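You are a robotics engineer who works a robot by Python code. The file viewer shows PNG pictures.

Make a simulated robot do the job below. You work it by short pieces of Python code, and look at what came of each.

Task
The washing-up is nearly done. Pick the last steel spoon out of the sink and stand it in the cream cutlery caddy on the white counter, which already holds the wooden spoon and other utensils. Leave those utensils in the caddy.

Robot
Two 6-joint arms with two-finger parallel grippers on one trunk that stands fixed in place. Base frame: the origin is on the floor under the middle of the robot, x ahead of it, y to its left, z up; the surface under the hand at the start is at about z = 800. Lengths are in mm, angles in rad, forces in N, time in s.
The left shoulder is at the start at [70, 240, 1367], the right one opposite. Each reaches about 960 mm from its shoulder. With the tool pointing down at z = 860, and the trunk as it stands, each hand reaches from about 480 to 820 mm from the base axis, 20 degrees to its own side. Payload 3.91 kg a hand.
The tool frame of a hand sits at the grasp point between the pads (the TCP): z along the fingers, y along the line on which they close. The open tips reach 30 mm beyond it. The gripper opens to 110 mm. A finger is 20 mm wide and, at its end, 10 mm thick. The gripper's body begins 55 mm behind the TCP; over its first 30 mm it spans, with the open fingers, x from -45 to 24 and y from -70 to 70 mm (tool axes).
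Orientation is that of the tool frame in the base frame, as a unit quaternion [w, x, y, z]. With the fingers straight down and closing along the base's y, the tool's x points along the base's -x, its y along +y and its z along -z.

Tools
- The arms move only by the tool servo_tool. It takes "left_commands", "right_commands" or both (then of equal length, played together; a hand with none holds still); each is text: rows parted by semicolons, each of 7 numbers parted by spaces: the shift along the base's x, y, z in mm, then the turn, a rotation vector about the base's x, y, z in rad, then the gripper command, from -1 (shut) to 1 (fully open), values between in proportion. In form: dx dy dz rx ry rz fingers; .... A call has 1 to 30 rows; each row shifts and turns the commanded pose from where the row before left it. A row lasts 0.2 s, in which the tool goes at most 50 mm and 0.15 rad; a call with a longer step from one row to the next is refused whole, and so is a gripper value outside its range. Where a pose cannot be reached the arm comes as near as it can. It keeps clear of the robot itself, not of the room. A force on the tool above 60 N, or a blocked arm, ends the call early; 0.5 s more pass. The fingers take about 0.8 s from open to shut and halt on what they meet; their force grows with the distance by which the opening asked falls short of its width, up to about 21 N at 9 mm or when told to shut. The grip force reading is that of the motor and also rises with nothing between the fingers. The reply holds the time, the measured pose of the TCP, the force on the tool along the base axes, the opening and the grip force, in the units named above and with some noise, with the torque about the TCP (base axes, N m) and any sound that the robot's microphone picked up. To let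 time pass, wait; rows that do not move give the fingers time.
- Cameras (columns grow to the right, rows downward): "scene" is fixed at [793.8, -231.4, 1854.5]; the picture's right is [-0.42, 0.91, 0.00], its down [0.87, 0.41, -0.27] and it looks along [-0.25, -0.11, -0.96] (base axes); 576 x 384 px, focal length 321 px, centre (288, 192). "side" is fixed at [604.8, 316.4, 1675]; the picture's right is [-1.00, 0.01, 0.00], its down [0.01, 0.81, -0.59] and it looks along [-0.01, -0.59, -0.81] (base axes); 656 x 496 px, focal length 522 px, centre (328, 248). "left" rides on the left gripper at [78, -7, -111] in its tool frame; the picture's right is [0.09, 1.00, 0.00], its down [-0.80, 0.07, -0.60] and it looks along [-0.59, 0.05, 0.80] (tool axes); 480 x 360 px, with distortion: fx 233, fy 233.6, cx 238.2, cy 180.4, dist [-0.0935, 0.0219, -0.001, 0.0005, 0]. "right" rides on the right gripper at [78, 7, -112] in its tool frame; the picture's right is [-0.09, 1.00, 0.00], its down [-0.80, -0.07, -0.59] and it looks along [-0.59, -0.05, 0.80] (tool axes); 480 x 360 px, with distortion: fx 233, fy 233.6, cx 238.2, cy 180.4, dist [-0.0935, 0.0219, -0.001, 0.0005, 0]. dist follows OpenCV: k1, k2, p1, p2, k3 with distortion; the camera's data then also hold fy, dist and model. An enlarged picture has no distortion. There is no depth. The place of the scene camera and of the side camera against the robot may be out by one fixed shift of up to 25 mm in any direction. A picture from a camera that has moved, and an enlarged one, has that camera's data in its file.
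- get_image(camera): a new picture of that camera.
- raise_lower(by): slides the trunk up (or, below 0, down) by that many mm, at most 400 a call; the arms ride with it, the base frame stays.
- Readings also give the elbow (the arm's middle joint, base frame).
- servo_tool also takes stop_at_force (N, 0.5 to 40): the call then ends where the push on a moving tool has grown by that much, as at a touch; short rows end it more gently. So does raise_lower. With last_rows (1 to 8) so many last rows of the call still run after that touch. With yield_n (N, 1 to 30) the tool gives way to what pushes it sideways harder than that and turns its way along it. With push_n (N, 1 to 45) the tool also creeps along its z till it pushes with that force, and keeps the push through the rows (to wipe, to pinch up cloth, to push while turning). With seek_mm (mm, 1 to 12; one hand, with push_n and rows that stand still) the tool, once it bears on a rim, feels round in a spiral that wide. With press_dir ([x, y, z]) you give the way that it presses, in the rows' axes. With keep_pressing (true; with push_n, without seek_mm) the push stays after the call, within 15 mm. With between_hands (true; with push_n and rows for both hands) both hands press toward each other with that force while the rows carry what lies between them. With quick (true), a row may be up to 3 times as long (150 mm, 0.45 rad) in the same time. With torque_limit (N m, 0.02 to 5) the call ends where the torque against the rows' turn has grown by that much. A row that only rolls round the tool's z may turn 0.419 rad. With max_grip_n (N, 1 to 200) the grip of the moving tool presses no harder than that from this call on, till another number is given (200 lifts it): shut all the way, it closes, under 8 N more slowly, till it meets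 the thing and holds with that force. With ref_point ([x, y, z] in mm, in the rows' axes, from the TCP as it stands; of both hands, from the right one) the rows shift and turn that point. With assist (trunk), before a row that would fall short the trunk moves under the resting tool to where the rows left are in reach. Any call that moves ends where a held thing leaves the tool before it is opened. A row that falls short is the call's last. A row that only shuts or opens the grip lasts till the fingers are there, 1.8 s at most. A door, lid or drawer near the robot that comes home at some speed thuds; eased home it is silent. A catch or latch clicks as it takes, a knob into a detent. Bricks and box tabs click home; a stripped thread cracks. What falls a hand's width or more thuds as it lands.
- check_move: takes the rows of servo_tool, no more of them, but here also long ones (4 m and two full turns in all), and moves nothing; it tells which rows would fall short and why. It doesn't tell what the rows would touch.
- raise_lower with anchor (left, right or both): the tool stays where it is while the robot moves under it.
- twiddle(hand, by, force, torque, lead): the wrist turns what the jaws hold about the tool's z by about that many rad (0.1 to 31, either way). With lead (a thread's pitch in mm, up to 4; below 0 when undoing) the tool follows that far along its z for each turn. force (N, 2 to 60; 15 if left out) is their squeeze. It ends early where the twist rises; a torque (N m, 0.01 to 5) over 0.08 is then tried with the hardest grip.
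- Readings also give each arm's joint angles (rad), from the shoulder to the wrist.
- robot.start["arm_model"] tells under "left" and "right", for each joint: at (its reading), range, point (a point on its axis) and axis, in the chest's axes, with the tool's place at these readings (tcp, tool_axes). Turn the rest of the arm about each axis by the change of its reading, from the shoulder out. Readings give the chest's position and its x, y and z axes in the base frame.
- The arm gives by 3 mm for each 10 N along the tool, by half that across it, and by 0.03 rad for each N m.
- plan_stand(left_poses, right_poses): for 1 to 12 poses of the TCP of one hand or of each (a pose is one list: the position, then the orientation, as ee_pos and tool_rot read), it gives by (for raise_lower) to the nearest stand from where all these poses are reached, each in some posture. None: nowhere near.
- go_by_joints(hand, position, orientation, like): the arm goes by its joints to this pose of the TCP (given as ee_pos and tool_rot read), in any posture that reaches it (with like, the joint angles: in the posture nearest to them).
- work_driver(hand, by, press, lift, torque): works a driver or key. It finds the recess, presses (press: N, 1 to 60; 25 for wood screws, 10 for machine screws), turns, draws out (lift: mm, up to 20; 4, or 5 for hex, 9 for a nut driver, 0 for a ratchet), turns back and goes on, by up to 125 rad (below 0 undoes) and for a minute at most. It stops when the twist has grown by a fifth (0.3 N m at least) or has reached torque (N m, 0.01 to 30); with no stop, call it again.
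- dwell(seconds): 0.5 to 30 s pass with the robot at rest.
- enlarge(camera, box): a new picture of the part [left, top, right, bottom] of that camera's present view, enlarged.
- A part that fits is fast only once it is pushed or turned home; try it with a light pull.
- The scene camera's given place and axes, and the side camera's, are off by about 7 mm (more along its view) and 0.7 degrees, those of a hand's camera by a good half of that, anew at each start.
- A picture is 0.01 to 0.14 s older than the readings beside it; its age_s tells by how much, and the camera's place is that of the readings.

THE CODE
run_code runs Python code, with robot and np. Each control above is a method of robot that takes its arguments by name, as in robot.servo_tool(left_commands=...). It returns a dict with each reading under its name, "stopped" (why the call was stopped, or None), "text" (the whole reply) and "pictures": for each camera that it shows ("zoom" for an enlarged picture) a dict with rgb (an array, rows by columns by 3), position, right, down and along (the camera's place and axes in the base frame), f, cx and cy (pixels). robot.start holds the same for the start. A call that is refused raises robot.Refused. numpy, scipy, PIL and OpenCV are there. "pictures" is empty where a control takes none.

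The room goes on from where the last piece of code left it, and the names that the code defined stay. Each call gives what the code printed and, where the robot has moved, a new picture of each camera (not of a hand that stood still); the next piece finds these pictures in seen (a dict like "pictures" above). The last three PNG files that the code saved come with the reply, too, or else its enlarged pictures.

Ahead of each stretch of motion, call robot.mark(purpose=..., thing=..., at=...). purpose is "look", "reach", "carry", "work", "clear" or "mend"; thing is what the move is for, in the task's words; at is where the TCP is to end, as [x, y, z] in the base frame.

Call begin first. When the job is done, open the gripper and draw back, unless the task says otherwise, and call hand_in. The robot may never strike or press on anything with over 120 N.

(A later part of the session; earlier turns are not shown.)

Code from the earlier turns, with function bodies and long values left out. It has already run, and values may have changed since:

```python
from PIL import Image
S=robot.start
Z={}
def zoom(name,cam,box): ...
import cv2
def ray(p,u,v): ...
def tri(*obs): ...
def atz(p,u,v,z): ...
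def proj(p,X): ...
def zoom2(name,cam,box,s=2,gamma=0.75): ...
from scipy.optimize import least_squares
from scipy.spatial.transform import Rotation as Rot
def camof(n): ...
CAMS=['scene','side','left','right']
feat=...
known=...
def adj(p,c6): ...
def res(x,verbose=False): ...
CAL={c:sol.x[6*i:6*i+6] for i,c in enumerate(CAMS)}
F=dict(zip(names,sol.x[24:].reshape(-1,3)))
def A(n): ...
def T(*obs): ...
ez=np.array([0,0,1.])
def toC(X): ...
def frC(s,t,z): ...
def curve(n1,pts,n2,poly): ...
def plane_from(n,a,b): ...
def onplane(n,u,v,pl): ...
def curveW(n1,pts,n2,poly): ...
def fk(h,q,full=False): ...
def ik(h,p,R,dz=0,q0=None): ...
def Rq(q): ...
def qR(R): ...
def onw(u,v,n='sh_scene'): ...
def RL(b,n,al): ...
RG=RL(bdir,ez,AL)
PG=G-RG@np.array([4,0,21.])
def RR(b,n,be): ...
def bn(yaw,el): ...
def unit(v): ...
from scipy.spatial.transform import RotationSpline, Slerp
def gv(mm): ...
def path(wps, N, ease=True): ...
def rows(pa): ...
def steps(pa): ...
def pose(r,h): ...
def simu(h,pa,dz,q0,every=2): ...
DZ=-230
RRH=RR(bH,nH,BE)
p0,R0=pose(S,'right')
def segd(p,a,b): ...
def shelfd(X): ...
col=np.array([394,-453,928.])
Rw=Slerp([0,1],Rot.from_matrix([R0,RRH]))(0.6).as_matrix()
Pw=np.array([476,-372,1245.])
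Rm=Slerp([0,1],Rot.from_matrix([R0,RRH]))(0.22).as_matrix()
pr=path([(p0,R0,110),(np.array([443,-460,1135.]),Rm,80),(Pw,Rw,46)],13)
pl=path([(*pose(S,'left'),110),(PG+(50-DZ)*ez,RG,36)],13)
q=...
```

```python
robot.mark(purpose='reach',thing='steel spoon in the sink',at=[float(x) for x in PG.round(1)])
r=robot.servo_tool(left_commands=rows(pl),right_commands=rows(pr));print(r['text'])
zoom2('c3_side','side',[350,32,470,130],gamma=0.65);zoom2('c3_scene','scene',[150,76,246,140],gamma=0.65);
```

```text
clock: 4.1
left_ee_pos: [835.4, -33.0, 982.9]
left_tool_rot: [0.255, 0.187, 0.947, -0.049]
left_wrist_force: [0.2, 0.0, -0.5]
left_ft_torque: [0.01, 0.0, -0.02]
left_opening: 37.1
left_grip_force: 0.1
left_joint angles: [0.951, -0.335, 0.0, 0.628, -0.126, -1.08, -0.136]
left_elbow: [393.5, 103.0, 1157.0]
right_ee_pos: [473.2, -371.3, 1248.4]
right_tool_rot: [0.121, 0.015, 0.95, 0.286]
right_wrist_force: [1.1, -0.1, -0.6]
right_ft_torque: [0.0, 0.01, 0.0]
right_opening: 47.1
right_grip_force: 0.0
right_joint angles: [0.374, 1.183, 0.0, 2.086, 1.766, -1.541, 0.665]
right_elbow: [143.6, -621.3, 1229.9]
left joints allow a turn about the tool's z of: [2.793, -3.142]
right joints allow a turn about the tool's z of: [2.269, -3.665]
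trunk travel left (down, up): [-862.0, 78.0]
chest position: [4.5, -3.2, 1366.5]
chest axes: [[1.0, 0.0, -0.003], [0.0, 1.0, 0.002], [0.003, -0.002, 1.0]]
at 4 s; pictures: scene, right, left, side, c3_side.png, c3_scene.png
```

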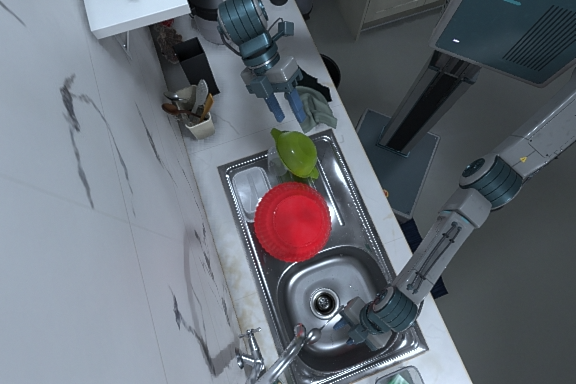

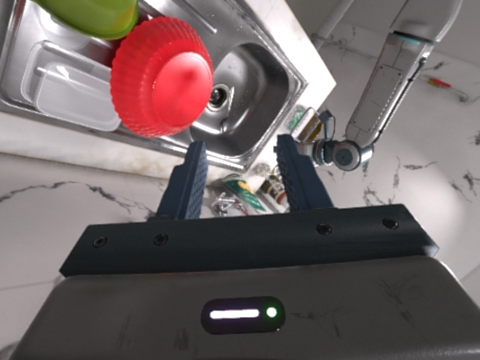

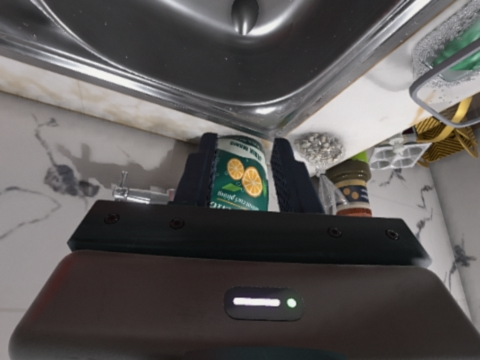

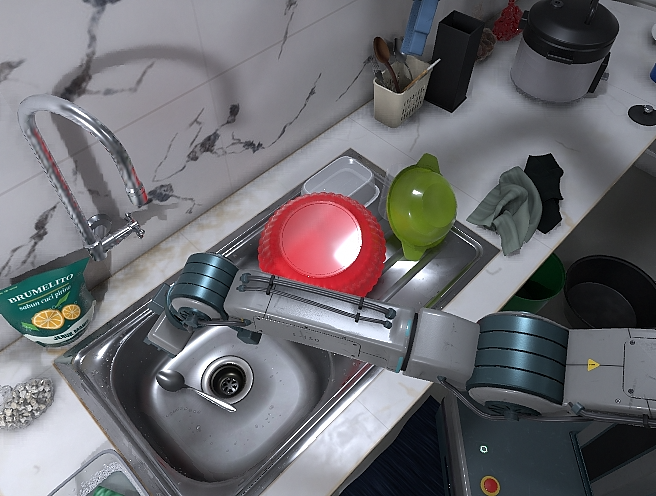

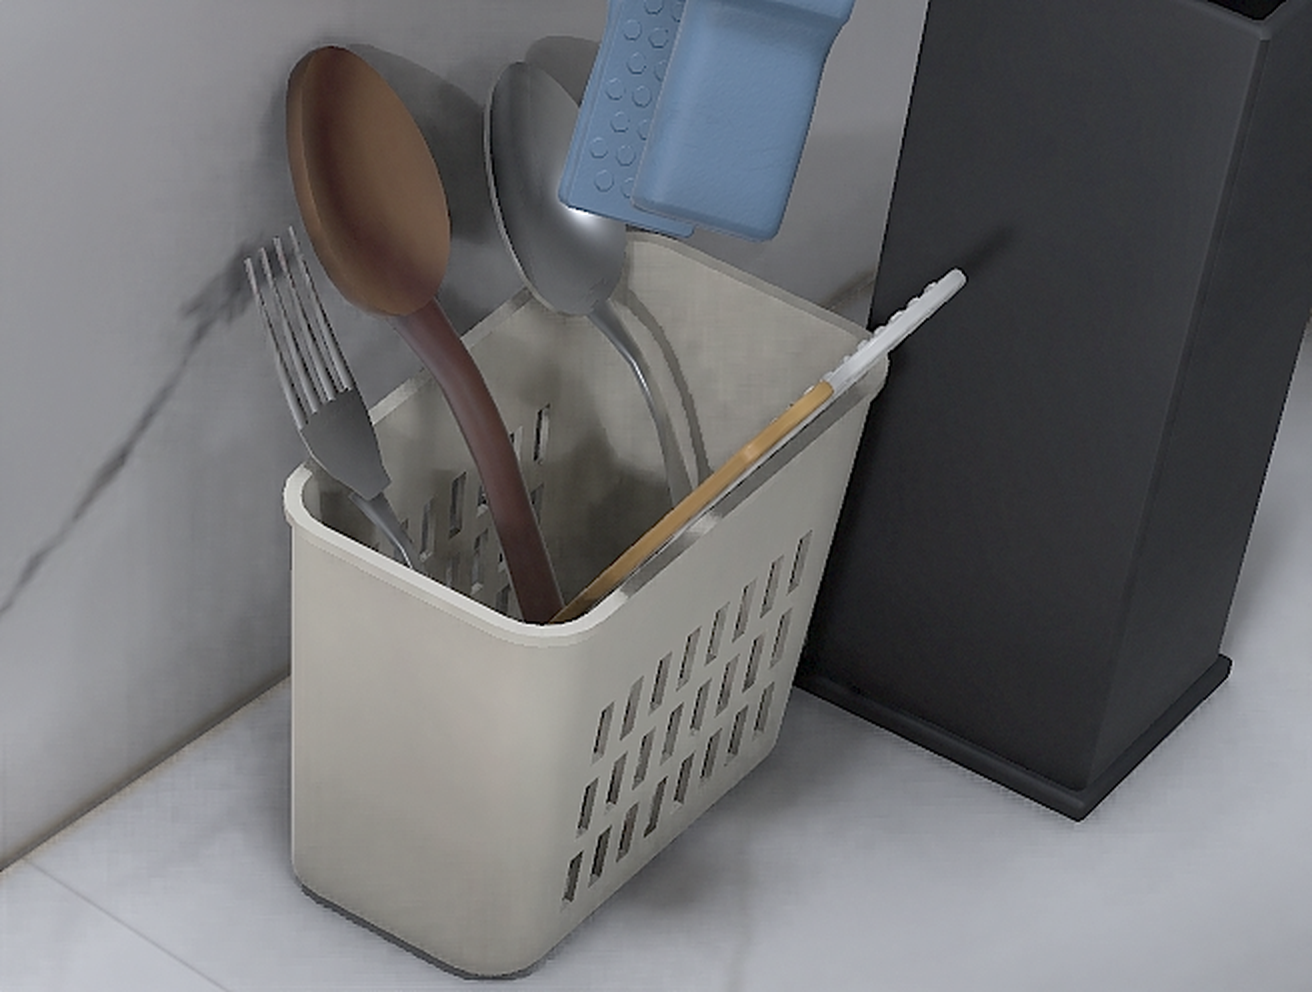

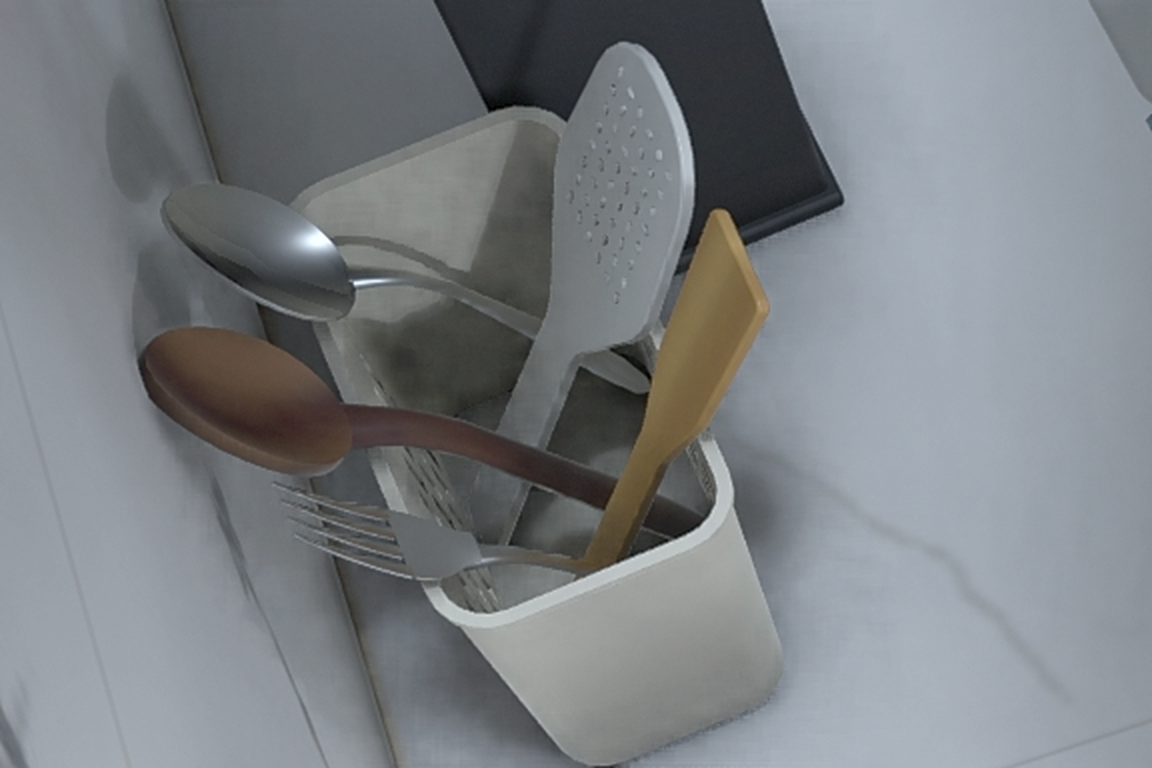

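```python
r=robot.raise_lower(by=-230);print(r['text'])
zoom2('g1_left','left',[140,0,360,165],s=3,gamma=0.7);zoom2('g1_side','side',[130,330,270,436]);zoom2('g1_scene','scene',[290,290,380,350]);
```

```text
clock: 7.7
left_ee_pos: [834.4, -33.1, 756.0]
left_tool_rot: [0.255, 0.187, 0.947, -0.049]
left_wrist_force: [0.0, -0.7, 0.2]
left_ft_torque: [0.02, 0.02, -0.02]
left_opening: 37.1
left_grip_force: 0.1
left_joint angles: [0.953, -0.335, 0.0, 0.627, -0.124, -1.08, -0.136]
left_elbow: [396.7, 105.2, 926.4]
right_ee_pos: [472.9, -370.7, 1018.6]
right_tool_rot: [0.121, 0.014, 0.95, 0.287]
right_wrist_force: [-1.1, -0.2, -0.1]
right_ft_torque: [0.0, 0.03, 0.0]
right_opening: 47.1
right_grip_force: 0.1
right_joint angles: [0.374, 1.183, 0.0, 2.084, 1.766, -1.541, 0.663]
right_elbow: [144.4, -621.8, 1001.0]
trunk travel left (down, up): [-632.0, 308.0]
chest position: [2.1, -3.2, 1136.6]
chest axes: [[1.0, 0.0, -0.0028], [0.0, 1.0, 0.0019], [0.0028, -0.0019, 1.0]]
at 8 s; pictures: scene, right, left, side, g1_left.png, g1_side.png, g1_scene.png
```

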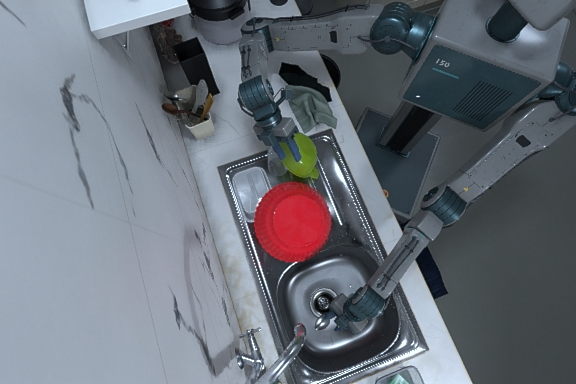

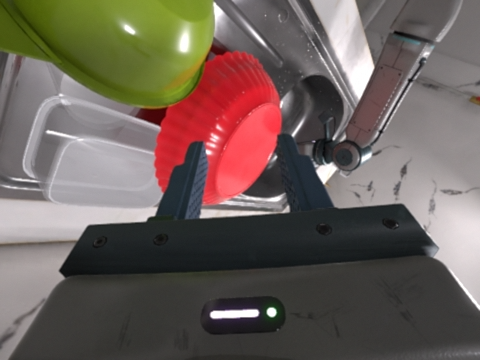

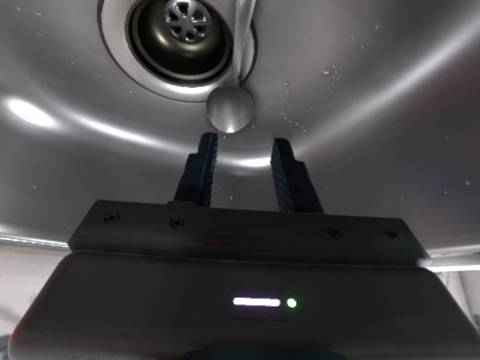

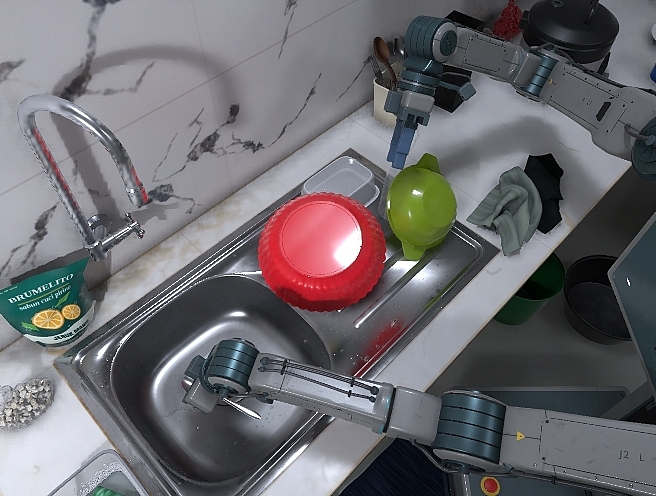

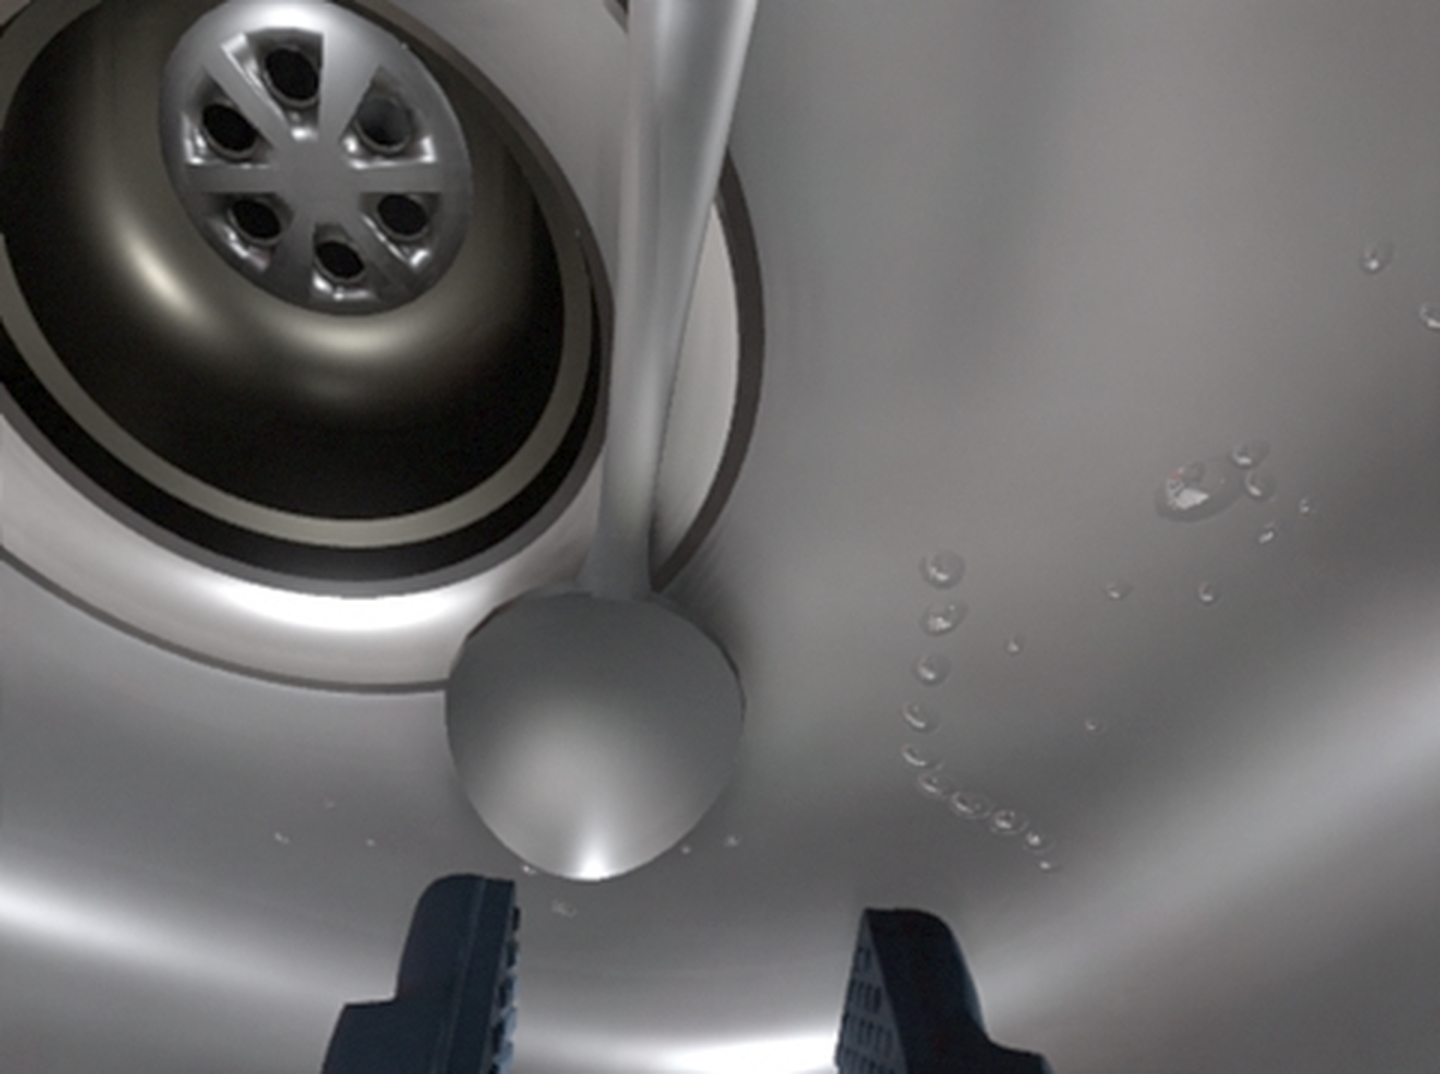

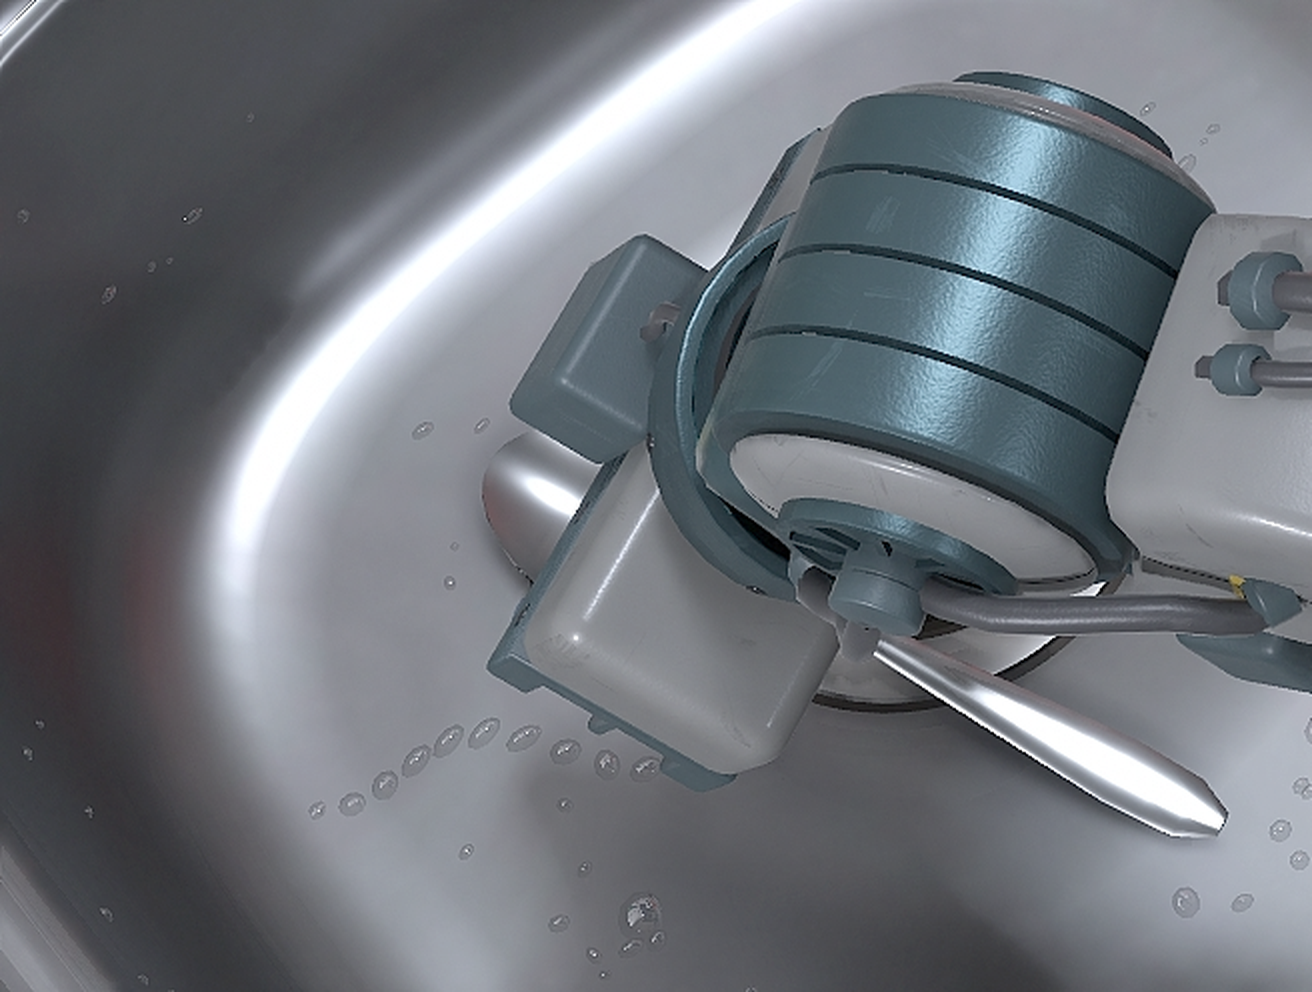

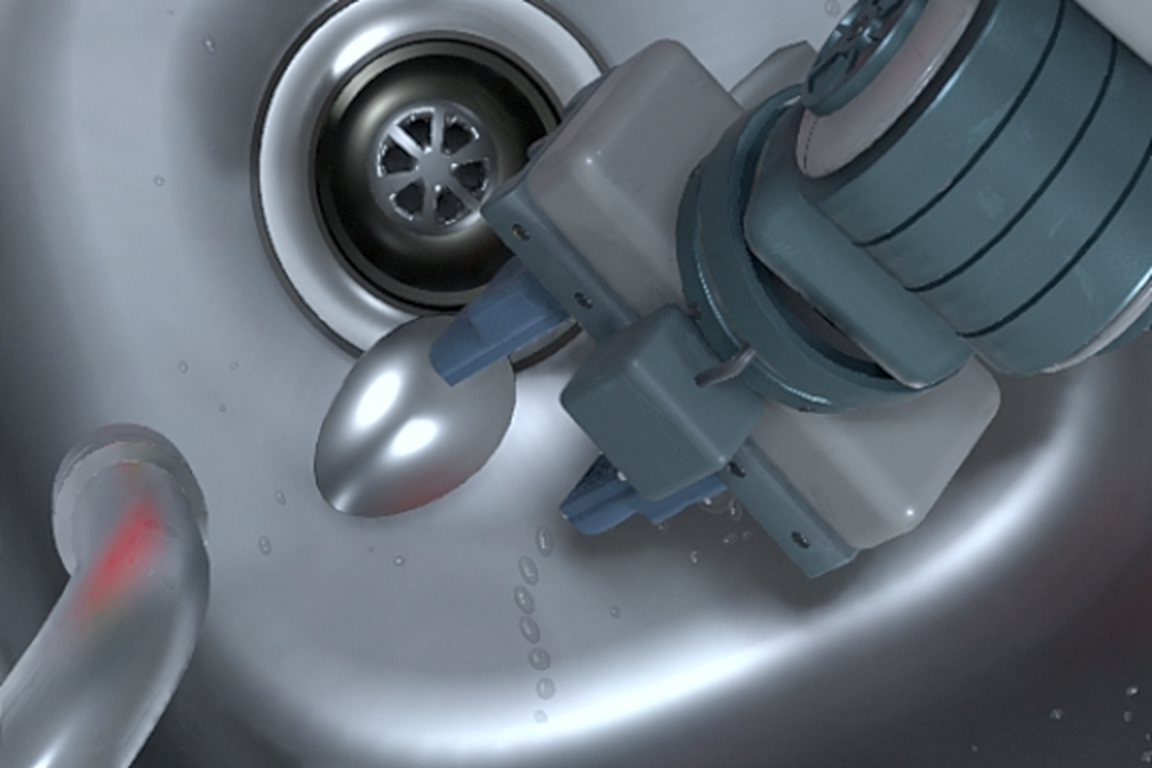

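```python
zoom2('g2_side','side',[130,330,270,436]);zoom2('g2_scene','scene',[290,290,380,350]);zoom2('g2_left','left',[140,0,360,165],s=3,gamma=0.7)
for a,b in [('g1_side','g2_side'),('g1_scene','g2_scene'),('g1_left','g2_left')]:
    d=np.abs(cv2.GaussianBlur(Z[a]['rgb'].astype(np.float32)-Z[b]['rgb'],(0,0),3));print(a,d.max())
# refit with hand-camera offsets kept in the camera's own frame
def adj(p,c6,local=False):
    q=dict(p);t=np.array(c6[:3]);w=np.array(c6[3:])
    if local:
        M=np.c_[p['right'],p['down'],p['along']];t=M@t;w=M@w
    R=Rot.from_rotvec(w).as_matrix();q['position']=np.array(p['position'])+t
    for a in ['right','down','along']: q[a]=R@np.array(p[a])
    return q
def A(n,C=None):
    C=C or CAL;c=camof(n);return adj(Z[n],C[c],c in('left','right'))
def refit(verbose=False):
    global CAL,F
    names=list(feat);X0=np.array([tri(*[(Z[n],u,v) for n,u,v in feat[k]])[0] for k in names])
    def res(x,verbose=False):
        C={c:x[6*i:6*i+6] for i,c in enumerate(CAMS)};X=x[24:].reshape(-1,3);r=[];cache={}
        for c in CAMS:
            fx=c in('scene','side');r+=list(C[c][:3]/(12 if fx else 3))+list(C[c][3:]/(0.012 if fx else 0.006))
        def ob(Xp,n,u,v,s0,k):
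            if n not in cache: cache[n]=A(n,C)
            p=cache[n];o,d=ray(p,u,v);w=Xp-o;e=w-d*(w@d);s=np.hypot(s0,np.linalg.norm(w)/p['f'])
            if verbose and np.linalg.norm(e)>1.3*s: print(k,n,e,round(s,1))
            return list(e/s)
        for k,Xp in zip(names,X):
            for n,u,v in feat[k]: r+=ob(Xp,n,u,v,0.7,k)
        for Xp,(n,u,v) in known: r+=ob(Xp,n,u,v,1.2,'known')
        return np.array(r)
    s=least_squares(res,np.r_[np.zeros(24),X0.ravel()],x_scale='jac');s=least_squares(res,s.x,loss='soft_l1',x_scale='jac',max_nfev=15);res(s.x,True)
    CAL={c:s.x[6*i:6*i+6] for i,c in enumerate(CAMS)};F=dict(zip(names,s.x[24:].reshape(-1,3)))
    for c in CAMS: print(c,CAL[c][:3],np.degrees(CAL[c][3:]).round(2).tolist())
feat['d1']+=[('g1_left',1192,490)];feat['d2']+=[('g1_left',943,568)];feat['drain']+=[('g1_left',316,172)]
feat['d5']=[('s2_side',594,803),('s2_scene',759,541),('s2_left',1024,635),('g1_left',1015,644)]
feat['d6']=[('s2_side',622,893),('s2_scene',834,542),('s2_left',1095,608),('g1_left',1117,588)]
feat['d7']=[('s2_side',595,729),('s2_scene',704,524),('s2_left',958,637),('g1_left',932,668)]
pL,RLn=pose(r,'left')
known+=[(pL+RLn@np.array([10,-18.5,30]),('g1_left',515,881)),(pL+RLn@np.array([10,18.5,30]),('g1_left',865,909)),
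(pL+RLn@np.array([-10,-18.5,30]),('g1_scene',452,386)),(pL+RLn@np.array([-10,18.5,30]),('g1_scene',565,517))]
refit()
for k in ['d1','d2','d3','d5','d6','hend','neck','btip']: print(k,F[k])
bt=T(('g1_left',585,881),('g1_scene',331,506),('g1_side',486,472));print('bowl tip',bt)
for z in [669,671]: print('end',atz(A('g1_side'),1224,822,z))
print('neck',atz(A('g1_left'),614,594,677),'mid',atz(A('g1_left'),640,380,683),atz(A('g1_left'),668,180,681),atz(A('g1_left'),692,5,678))
```

```text
g1_side 1.9105145
g1_scene 3.0594792
g1_left 11.718832
btip sp_side [-0.8 -1.1  0.2] 0.8
wall1 Pscene [ 8.4  0.5 -2.3] 3.8
known g1_left [ 0.2 -1.5  0.7] 1.2
known g1_scene [-1.9 -3.1 -0.7] 1.2
scene [-2.4 15.  -4.4] [-0.09, -0.17, -0.0]
side [ 1.  11.7  3.7] [0.3, 0.23, 0.49]
left [-3.1  1.4 -0.3] [0.09, -0.39, -0.15]
right [-1.5 -0.  -0.2] [0.05, 0.2, 0.1]
d1 [848.   22.7 672.1]
d2 [851.   -6.8 672.9]
d3 [737.3  20.4 672.3]
d5 [866.6   0.5 672.5]
d6 [860.5  13.6 672.4]
hend [780.7 -10.5 672.2]
neck [884.8 -56.2 679.8]
btip [943.5 -77.7 682.1]
bowl tip (array([892.4, -68.9, 680. ]), array([0.7, 0.2, 0.9]))
end [731.    3.1 669. ]
end [730.7   3.8 671. ]
neck [840.1 -46.4 677. ] mid [808.9 -32.3 683. ] [792.2 -24.2 681. ] [781.2 -18.8 678. ]
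at 8 s; pictures: g2_side.png, g2_scene.png, g2_left.png
```

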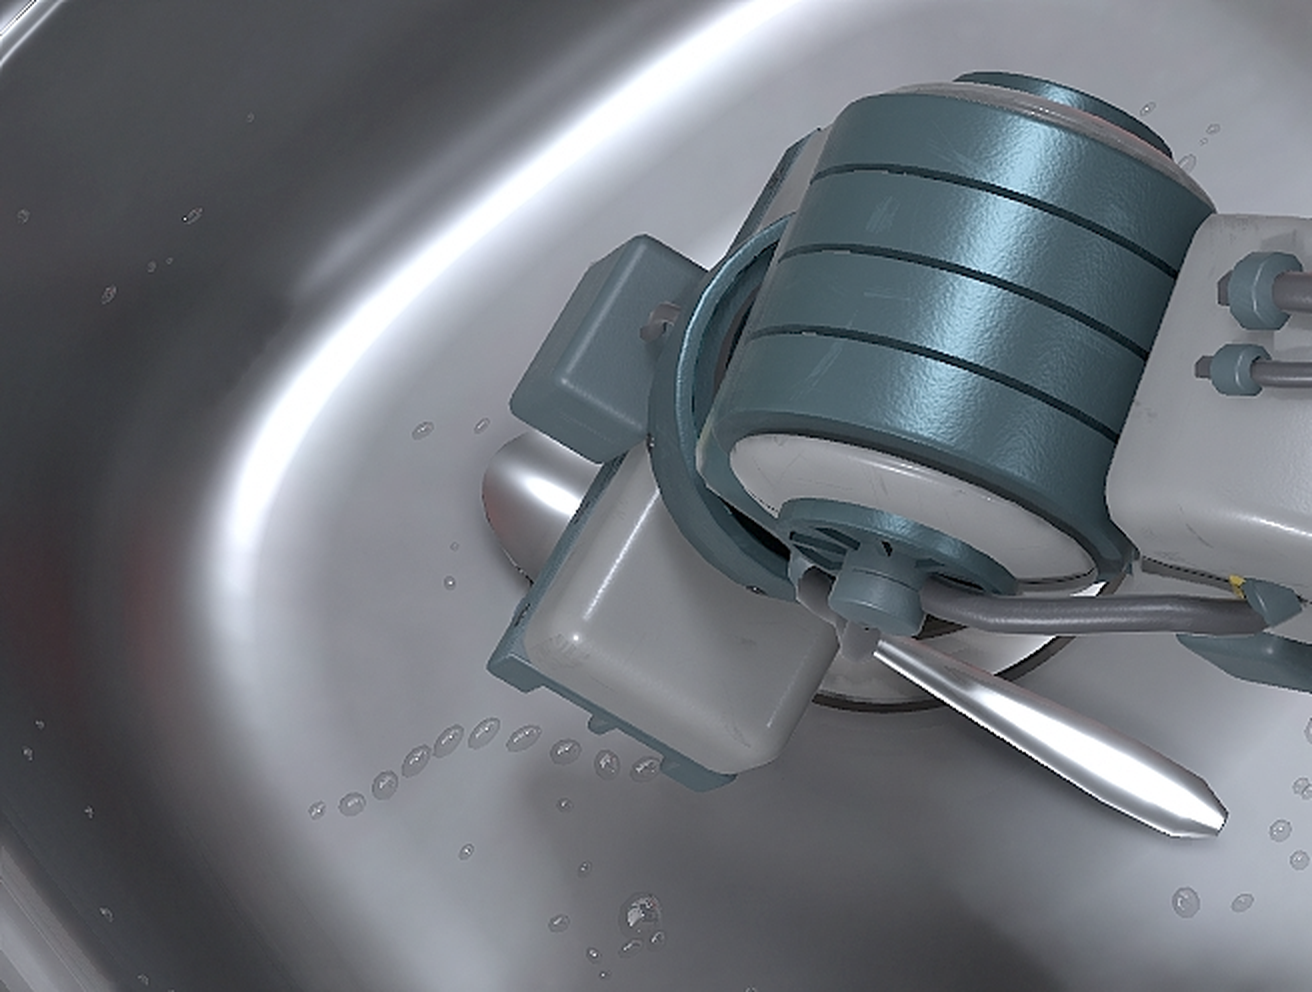

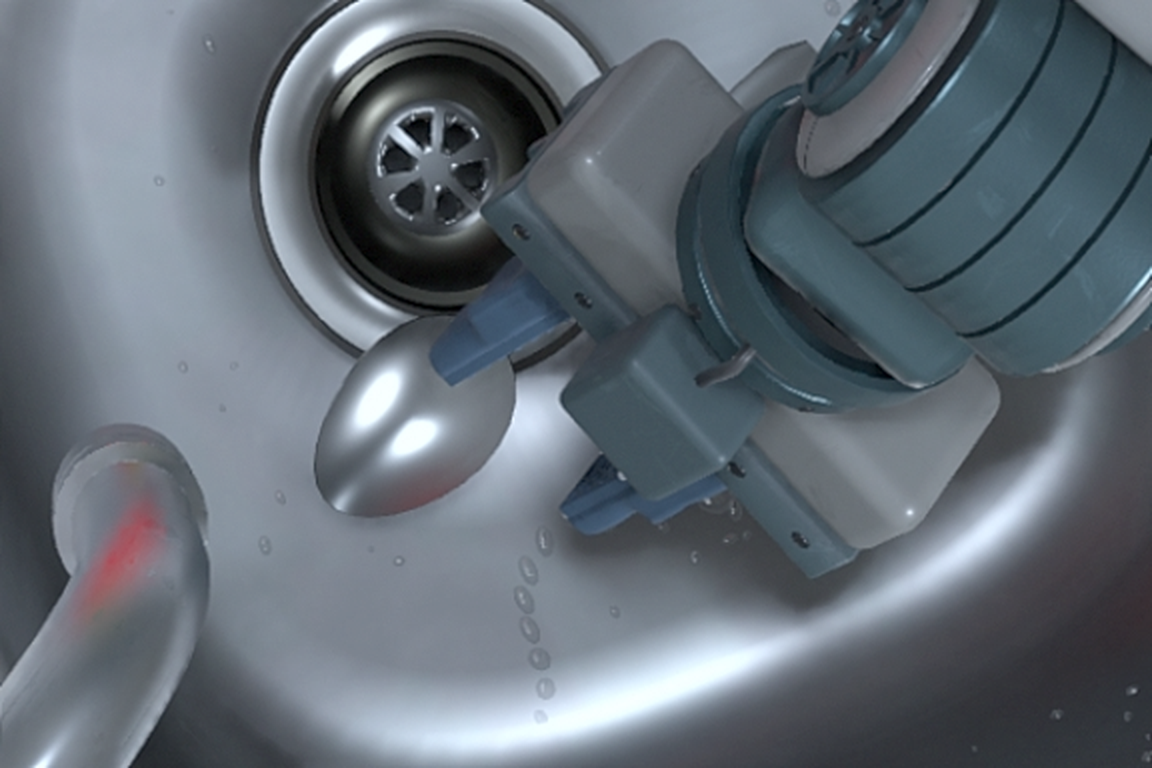

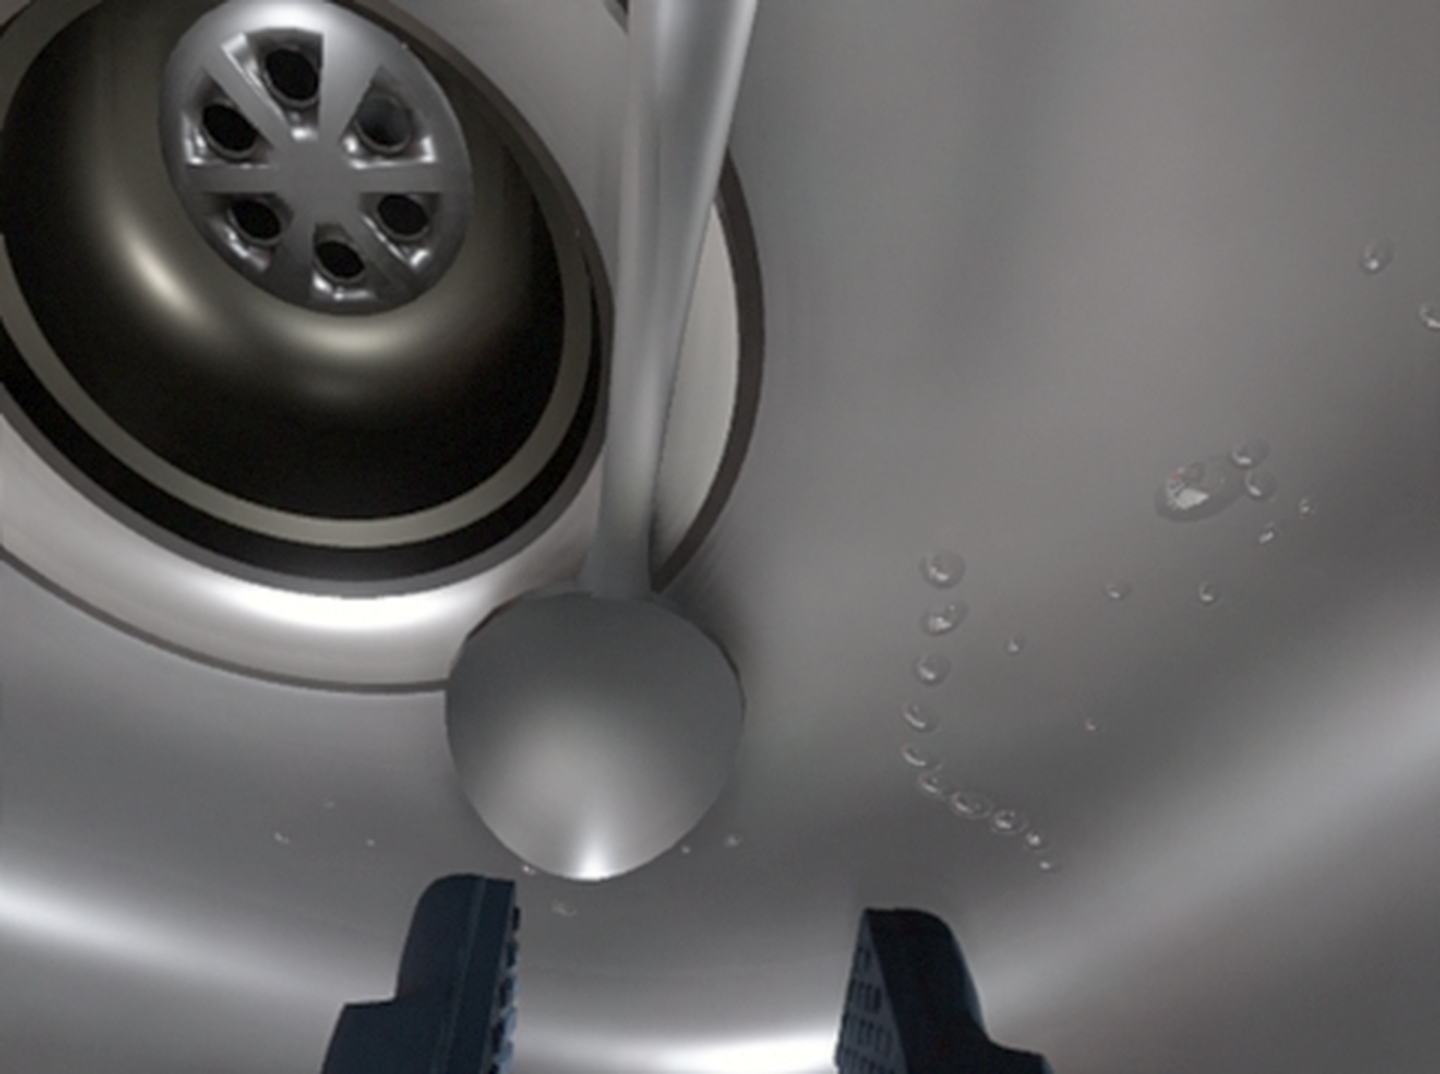

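```python
E=np.array([730.6,3.8,671.5]);bdir=unit(np.r_[(bt[0]-E)[:2],0]);print(bdir.round(3).tolist())
AL=np.radians(17);RG=RL(bdir,ez,AL)
G=E+77*bdir;G[2]=684
PG=G-RG@np.array([0,0,23.]);print(G,PG,'low',PG+RG@np.array([10,0,30]))
print(ik('left',PG,RG,DZ,r['left_joint angles']))
im=Z['b_scene']['rgb'].copy()
for c in [(102,-22,-124),(102,8,-124),(89,-22,-102),(89,8,-102),(0,70,-55),(0,-70,-55),(0,0,30)]:
    X=PG+RG@np.array(c,float);print(c,X)
    X[2]=790;cv2.circle(im,tuple(int(a) for a in proj(A('b_scene'),X)),6,(0,255,0),2)
Image.fromarray(im).save('b_scene.png')
pl=path([(pL,RLn,36),(PG+[7,-1,26],RL(bdir,ez,np.radians(19)),36),(PG,RG,36)],7)
print(pl[0],steps(pl));print(robot.check_move(left_commands=rows(pl))['text'])
```

```text
[0.912, -0.41, 0.0]
[800.8 -27.8 684. ] [794.7 -25.  706. ] low [794.  -24.7 674.4]
(array([ 1. , -0.3,  0. ,  0.5, -0.1, -1.2, -0.1]), np.float64(2.795037360538356e-13), array([[  71.8,  166. , 1132.3],
       [  71.8,  240.2, 1132.2],
       [ 167.5,  199.5, 1066.6],
       [ 402.3,  104.6,  929.9],
       [ 510.2,   68.2,  903.1],
       [ 744. ,   -2.2,  887.7],
       [ 758.7,   -8.9,  835.1]]))
(102, -22, -124) [663.6   9.8 794.8]
(102, 8, -124) [675.9  37.1 794.8]
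(89, -22, -102) [680.8   2.  777.5]
(89, 8, -102) [693.2  29.4 777.5]
(0, 70, -55) [808.7  45.4 758.6]
(0, -70, -55) [751.3 -82.3 758.6]
(0, 0, 30) [802.7 -28.6 677.3]
[[834.4 -33.1 756. ]
 [831.3 -32.4 755. ]
 [822.5 -30.4 751.7]
 [812.8 -28.3 746.2]
 [804.7 -26.6 737.6]
 [799.  -25.6 724.6]
 [795.7 -25.1 710.9]
 [794.7 -25.  706. ]] (np.float64(14.3), np.float64(0.061))
every row is in reach
at 8 s; pictures: scene, side, b_scene.png
```

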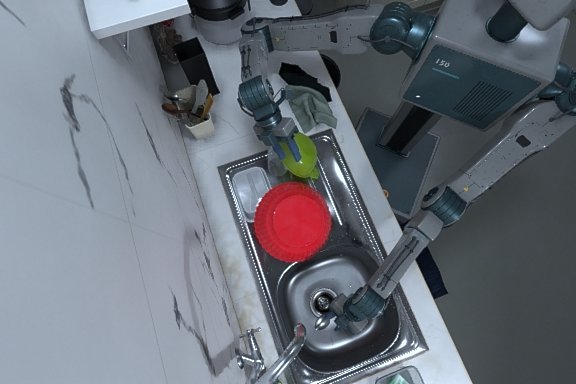

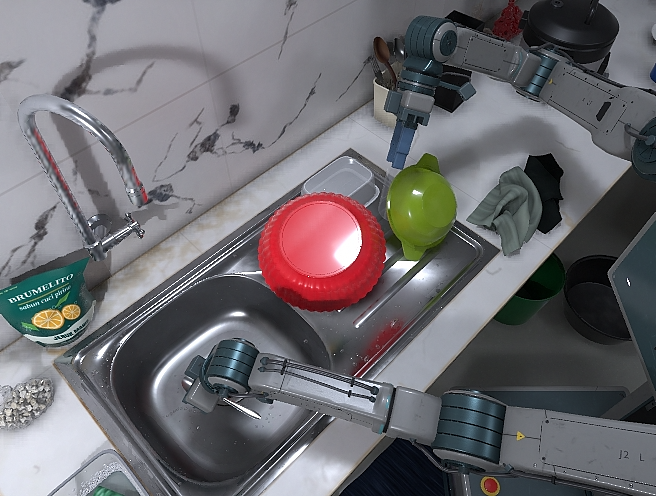

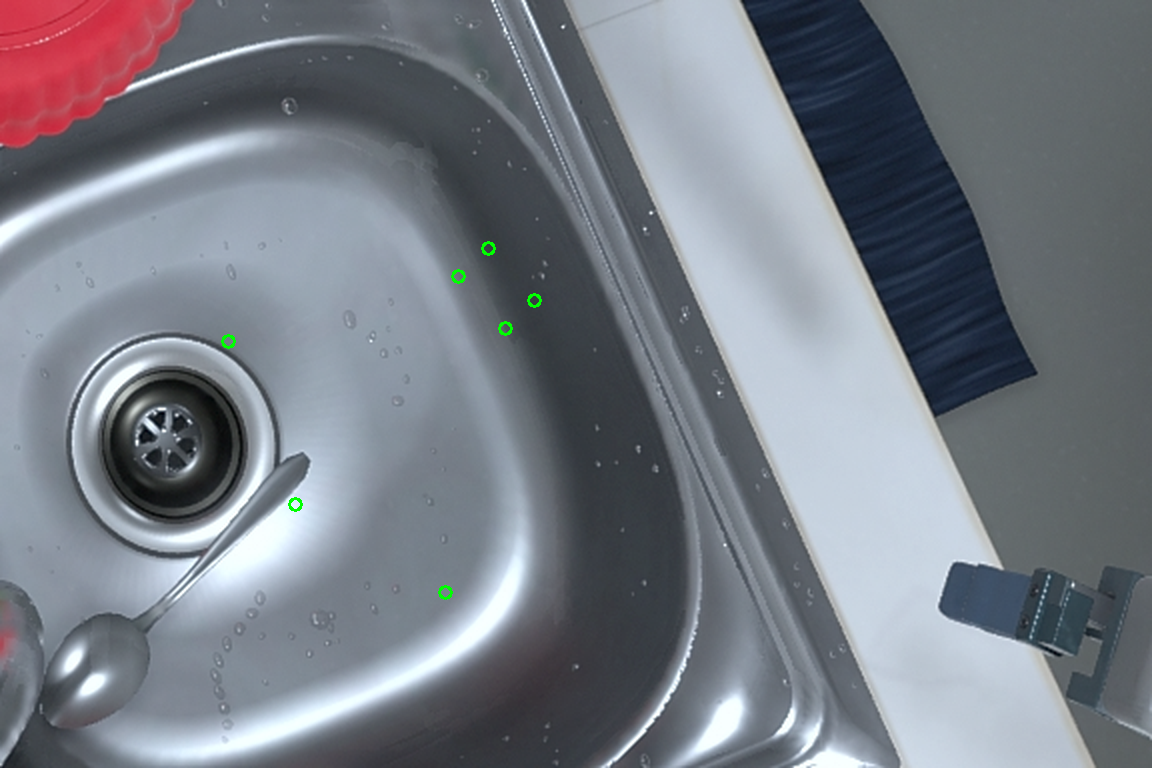

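```python
robot.mark(purpose='reach',thing='steel spoon in the sink',at=[float(x) for x in PG.round(1)])
r=robot.servo_tool(left_commands=rows(pl));print(r['text'])
zoom2('g3_left','left',[140,40,360,205],s=2,gamma=0.7);zoom2('g3_scene','scene',[290,280,380,340]);
```

```text
clock: 9.5
left_ee_pos: [795.8, -25.2, 705.2]
left_tool_rot: [0.144, 0.208, 0.967, -0.034]
left_wrist_force: [0.2, -0.5, 1.0]
left_ft_torque: [-0.03, 0.02, 0.03]
left_opening: 37.1
left_grip_force: 0.1
left_joint angles: [0.967, -0.332, 0.0, 0.508, -0.138, -1.203, -0.143]
left_elbow: [402.3, 103.3, 934.6]
right_ee_pos: [473.1, -371.0, 1018.1]
right_tool_rot: [0.122, 0.014, 0.95, 0.287]
right_wrist_force: [-0.2, -0.2, 0.0]
right_ft_torque: [0.0, 0.0, -0.01]
right_opening: 47.1
right_grip_force: 0.1
right_joint angles: [0.374, 1.183, 0.0, 2.084, 1.766, -1.541, 0.663]
right_elbow: [144.4, -621.8, 1001.0]
left joints allow a turn about the tool's z of: [2.793, -3.142]
trunk travel left (down, up): [-632.0, 308.0]
chest position: [2.2, -3.4, 1136.6]
chest axes: [[1.0, 0.0, -0.0029], [0.0, 1.0, 0.0021], [0.0029, -0.0021, 1.0]]
at 10 s; pictures: scene, left, side, g3_left.png, g3_scene.png
```

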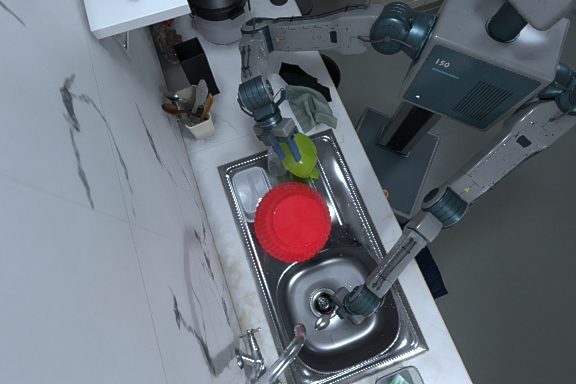

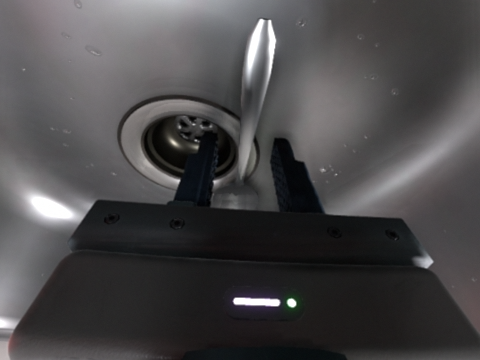

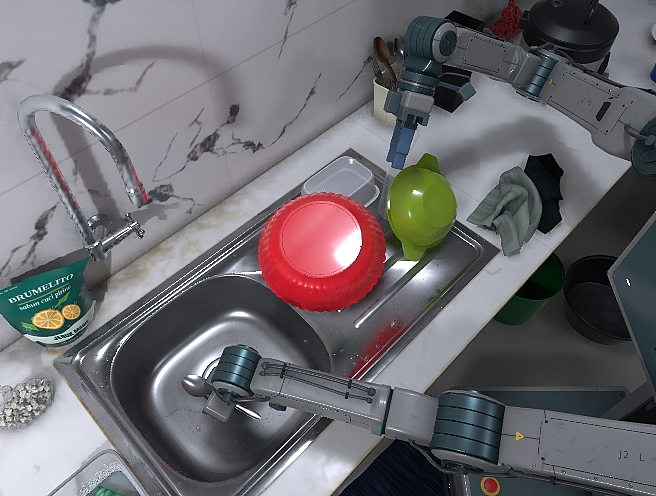

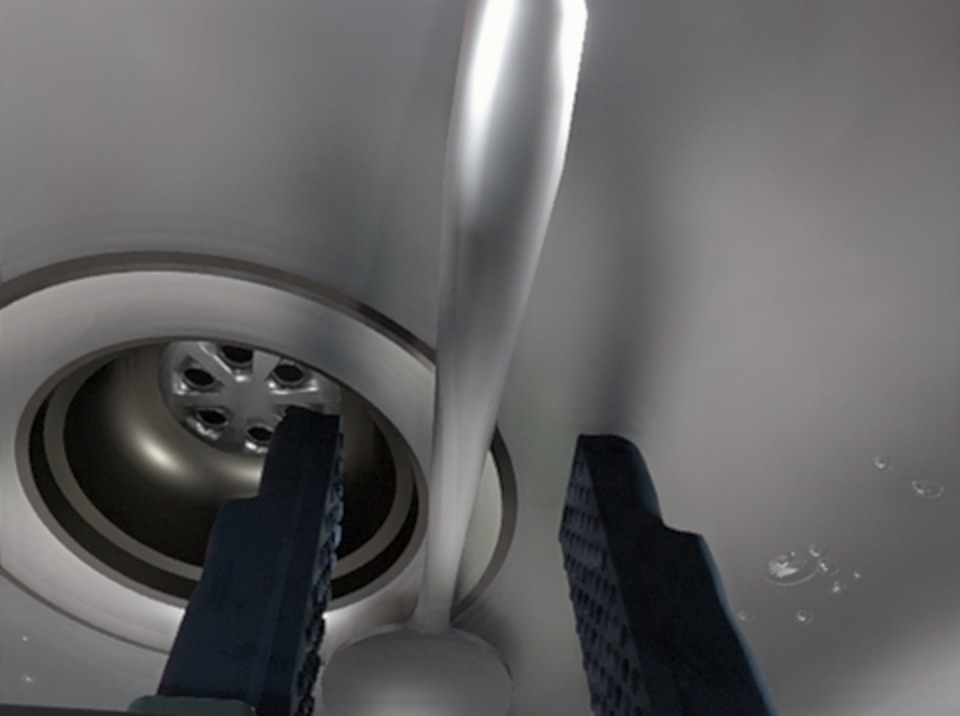

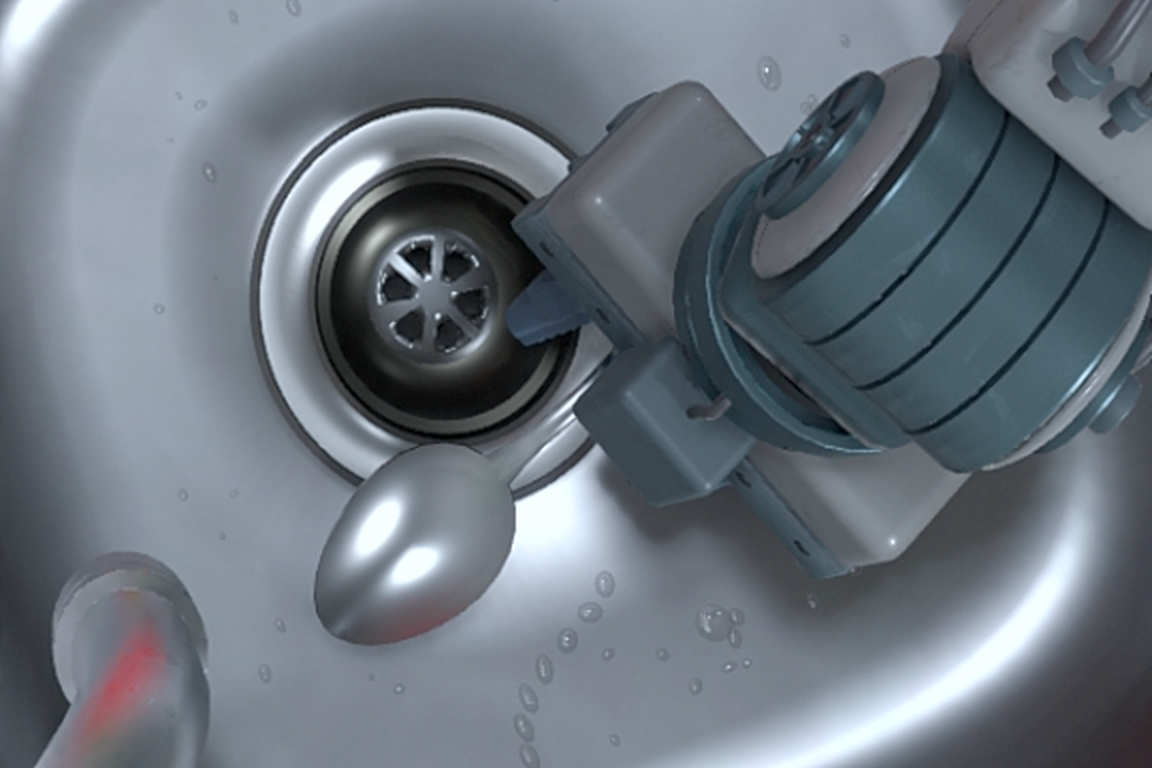

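```python
r=robot.servo_tool(left_commands='0 0 0 0 0 0 -1');print(r['text'])
zoom2('g4_left','left',[120,0,400,210],s=2,gamma=0.7);zoom2('g4_side','side',[160,345,280,436]);
```

```text
clock: 10.3
left_ee_pos: [794.3, -24.9, 704.0]
left_tool_rot: [0.144, 0.208, 0.967, -0.032]
left_wrist_force: [0.2, 0.3, 2.6]
left_mean force: [0.11, -0.07, 1.38]
left_ft_torque: [0.01, 0.0, -0.01]
left_opening: 7.9
left_grip_force: 21.3
left_joint angles: [0.965, -0.332, 0.0, 0.51, -0.14, -1.206, -0.145]
left_elbow: [397.8, 104.5, 936.2]
right_ee_pos: [473.4, -371.1, 1018.9]
right_tool_rot: [0.122, 0.014, 0.95, 0.287]
right_wrist_force: [-1.5, 0.2, -0.3]
right_mean force: [-0.06, -0.1, -0.01]
right_ft_torque: [-0.04, 0.0, 0.02]
right_opening: 47.1
right_grip_force: 0.0
right_joint angles: [0.374, 1.183, 0.0, 2.084, 1.766, -1.541, 0.663]
right_elbow: [144.4, -619.2, 1000.5]
left joints allow a turn about the tool's z of: [2.793, -3.142]
trunk travel left (down, up): [-632.0, 308.0]
chest position: [2.3, -3.4, 1136.6]
chest axes: [[1.0, 0.0001, -0.0029], [-0.0001, 1.0, 0.0021], [0.0029, -0.0021, 1.0]]
at 10 s; pictures: scene, left, side, g4_left.png, g4_side.png
```

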